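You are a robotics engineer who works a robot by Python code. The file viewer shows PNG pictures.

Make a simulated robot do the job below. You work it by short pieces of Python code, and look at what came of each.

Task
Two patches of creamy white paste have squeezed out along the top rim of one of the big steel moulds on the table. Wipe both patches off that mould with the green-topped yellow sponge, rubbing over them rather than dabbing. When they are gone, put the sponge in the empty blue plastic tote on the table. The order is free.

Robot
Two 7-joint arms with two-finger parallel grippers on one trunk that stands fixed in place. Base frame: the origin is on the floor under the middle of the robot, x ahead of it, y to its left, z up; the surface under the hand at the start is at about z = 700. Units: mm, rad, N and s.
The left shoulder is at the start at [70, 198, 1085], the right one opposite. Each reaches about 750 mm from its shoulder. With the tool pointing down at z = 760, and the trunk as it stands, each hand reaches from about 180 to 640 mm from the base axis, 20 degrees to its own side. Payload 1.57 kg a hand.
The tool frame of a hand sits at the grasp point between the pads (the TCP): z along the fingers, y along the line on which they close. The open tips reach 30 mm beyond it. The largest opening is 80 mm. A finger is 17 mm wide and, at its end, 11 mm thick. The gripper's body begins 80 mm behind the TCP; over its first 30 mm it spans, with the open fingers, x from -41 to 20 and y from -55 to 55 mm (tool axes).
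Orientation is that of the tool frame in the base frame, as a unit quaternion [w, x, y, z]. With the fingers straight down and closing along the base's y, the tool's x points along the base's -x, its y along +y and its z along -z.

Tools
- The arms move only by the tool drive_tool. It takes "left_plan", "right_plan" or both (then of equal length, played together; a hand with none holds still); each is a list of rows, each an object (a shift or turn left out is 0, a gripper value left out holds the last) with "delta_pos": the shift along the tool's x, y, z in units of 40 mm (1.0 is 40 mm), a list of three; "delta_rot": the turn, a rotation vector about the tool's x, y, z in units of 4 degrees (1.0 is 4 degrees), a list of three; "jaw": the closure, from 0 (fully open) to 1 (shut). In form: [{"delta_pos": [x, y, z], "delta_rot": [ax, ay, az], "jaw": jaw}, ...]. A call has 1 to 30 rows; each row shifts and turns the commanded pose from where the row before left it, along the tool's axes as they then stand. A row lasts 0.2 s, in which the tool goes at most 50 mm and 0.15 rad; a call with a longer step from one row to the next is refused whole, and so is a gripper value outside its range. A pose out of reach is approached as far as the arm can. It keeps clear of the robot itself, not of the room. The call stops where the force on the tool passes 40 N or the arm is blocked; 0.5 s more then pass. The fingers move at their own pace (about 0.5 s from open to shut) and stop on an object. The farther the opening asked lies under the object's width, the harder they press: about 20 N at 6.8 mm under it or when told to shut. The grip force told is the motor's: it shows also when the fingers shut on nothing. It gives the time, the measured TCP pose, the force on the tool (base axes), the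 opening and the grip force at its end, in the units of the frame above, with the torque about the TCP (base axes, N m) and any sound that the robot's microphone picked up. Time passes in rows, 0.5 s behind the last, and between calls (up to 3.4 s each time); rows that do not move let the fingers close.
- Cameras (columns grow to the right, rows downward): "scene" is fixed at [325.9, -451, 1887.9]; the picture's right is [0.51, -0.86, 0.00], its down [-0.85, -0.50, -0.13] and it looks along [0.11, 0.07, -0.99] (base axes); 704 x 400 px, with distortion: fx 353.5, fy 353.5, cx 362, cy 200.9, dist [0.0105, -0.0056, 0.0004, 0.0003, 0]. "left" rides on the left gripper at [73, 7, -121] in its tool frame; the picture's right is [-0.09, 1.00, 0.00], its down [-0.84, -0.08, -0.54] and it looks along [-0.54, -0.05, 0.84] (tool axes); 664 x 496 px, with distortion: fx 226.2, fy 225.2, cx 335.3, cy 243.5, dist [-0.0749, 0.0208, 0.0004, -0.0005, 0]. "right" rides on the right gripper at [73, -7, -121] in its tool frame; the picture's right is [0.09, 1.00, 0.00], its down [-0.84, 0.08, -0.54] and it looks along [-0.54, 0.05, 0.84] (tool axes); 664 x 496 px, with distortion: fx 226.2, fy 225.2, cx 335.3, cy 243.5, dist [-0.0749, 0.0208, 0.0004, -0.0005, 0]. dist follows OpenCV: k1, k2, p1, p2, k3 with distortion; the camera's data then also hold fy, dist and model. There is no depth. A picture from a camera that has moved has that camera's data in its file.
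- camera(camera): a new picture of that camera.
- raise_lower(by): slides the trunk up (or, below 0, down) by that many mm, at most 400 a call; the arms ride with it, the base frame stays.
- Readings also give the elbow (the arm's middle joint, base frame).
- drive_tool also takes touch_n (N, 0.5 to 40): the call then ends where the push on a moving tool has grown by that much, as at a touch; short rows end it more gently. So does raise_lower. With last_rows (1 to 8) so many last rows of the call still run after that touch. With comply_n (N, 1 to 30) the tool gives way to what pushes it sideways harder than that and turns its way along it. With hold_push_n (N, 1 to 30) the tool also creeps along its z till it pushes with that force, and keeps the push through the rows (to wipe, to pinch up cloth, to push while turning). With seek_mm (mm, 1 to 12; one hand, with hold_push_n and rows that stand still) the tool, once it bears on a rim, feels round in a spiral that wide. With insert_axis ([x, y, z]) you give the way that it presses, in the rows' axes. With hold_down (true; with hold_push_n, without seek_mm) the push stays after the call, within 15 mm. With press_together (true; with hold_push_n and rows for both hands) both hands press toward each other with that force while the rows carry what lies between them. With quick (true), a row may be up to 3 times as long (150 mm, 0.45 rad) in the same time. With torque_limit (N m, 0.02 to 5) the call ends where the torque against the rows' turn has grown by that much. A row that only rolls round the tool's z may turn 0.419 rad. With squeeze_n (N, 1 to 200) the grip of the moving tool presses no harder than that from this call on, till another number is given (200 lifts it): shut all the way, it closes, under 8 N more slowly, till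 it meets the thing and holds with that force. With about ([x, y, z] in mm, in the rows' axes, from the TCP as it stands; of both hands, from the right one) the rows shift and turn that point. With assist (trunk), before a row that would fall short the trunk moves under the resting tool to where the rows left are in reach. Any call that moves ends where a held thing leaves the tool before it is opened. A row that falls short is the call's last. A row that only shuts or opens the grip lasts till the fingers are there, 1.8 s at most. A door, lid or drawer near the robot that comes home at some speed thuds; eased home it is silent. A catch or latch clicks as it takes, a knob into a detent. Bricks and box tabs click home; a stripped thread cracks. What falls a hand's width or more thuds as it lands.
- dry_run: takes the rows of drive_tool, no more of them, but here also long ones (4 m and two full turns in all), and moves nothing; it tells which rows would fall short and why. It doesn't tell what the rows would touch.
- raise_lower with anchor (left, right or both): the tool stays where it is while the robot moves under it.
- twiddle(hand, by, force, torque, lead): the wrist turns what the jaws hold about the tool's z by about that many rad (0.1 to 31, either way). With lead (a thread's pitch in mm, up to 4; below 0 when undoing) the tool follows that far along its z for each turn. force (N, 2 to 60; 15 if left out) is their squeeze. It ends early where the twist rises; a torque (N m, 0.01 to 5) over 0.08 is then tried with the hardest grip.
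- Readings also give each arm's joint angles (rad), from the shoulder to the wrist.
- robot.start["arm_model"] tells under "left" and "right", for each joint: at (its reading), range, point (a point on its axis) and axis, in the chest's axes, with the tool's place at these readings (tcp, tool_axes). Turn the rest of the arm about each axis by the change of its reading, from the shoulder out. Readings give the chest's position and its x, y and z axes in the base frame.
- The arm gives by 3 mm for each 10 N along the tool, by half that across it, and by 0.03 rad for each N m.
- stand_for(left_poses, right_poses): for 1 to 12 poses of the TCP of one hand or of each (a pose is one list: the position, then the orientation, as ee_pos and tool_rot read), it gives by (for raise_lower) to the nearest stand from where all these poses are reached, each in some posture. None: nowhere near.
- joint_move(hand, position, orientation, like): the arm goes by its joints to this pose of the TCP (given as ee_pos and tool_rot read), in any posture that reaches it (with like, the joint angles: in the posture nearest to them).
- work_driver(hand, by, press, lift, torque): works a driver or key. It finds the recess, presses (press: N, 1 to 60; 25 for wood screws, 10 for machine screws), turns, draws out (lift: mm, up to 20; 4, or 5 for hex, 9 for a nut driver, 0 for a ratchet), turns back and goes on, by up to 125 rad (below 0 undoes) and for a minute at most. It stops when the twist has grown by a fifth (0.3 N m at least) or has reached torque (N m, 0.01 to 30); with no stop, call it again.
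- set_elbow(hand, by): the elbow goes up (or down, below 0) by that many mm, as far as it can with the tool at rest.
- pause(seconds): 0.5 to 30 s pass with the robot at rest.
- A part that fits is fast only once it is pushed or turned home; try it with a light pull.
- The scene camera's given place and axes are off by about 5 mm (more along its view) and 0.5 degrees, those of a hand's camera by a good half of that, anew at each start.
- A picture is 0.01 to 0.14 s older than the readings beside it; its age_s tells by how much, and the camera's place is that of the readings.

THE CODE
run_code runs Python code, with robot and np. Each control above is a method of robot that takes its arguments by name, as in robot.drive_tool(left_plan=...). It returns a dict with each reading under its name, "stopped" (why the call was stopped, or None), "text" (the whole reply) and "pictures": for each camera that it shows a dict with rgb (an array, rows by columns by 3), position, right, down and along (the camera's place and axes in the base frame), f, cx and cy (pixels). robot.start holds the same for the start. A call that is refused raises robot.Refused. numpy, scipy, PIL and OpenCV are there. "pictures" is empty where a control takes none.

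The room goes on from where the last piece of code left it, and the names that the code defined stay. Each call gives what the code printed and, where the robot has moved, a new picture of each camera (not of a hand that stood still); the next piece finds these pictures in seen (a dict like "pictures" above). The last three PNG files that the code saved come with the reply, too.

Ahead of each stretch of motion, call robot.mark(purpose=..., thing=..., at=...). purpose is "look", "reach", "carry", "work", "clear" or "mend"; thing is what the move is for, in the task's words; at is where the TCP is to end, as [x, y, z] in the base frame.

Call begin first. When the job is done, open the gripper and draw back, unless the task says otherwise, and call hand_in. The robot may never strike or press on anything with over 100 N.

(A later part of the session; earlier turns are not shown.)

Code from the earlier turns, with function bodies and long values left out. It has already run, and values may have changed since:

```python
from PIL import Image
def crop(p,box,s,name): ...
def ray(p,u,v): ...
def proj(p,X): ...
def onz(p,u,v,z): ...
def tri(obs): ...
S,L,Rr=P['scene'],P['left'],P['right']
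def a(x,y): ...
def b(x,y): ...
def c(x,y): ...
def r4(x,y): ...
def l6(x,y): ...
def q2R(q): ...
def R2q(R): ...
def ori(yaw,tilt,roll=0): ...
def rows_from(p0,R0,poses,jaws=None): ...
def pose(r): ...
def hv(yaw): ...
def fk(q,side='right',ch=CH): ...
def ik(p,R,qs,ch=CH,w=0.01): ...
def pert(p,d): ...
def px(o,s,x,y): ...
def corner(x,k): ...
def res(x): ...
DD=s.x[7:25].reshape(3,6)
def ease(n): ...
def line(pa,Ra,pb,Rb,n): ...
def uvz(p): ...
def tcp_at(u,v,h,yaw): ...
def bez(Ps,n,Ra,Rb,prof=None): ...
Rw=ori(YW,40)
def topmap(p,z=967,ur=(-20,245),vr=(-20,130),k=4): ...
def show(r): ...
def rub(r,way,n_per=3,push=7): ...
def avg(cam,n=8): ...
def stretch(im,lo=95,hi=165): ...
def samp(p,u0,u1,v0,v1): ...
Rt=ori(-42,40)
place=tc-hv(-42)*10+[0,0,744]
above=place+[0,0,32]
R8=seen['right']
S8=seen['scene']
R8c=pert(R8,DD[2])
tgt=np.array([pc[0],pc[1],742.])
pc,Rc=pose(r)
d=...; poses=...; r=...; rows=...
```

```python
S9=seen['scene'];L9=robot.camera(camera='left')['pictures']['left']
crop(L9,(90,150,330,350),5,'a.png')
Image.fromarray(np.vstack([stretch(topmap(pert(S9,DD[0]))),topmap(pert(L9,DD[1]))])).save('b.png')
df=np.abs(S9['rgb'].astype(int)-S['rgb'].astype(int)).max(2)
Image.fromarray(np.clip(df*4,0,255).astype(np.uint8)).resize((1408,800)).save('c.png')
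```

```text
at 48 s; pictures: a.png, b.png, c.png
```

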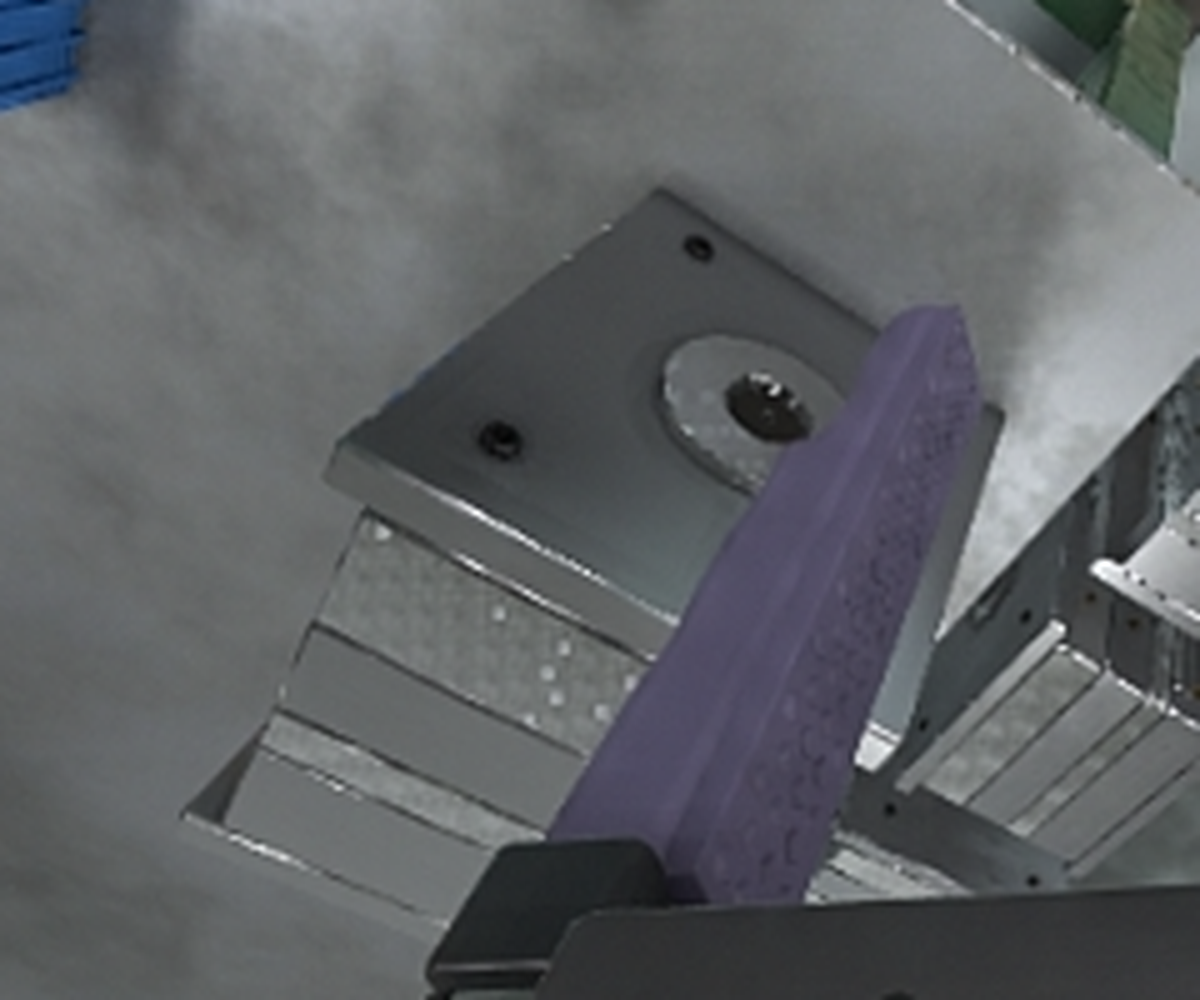

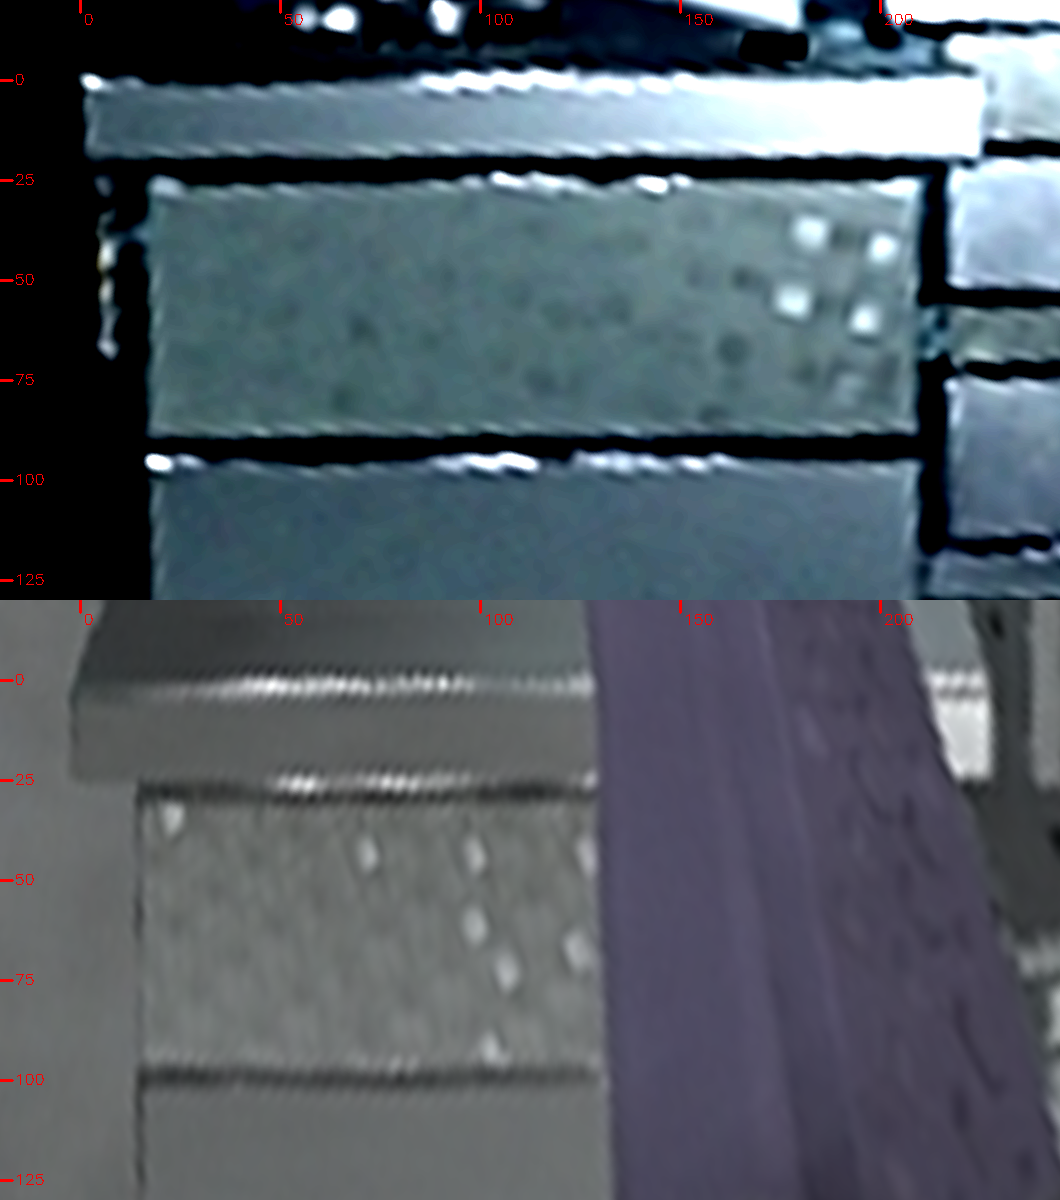

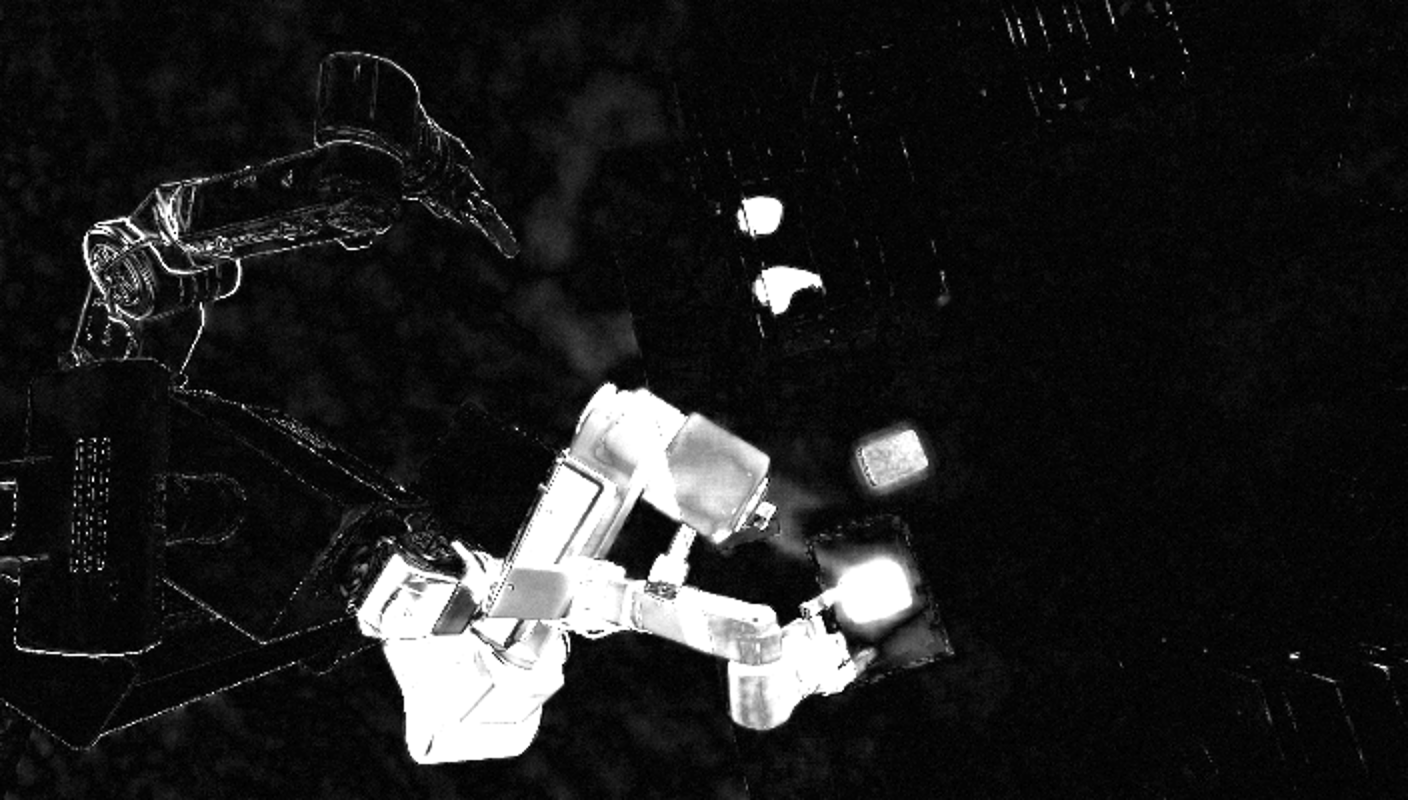

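Request:
hand_in()

```text
Handed in.
```

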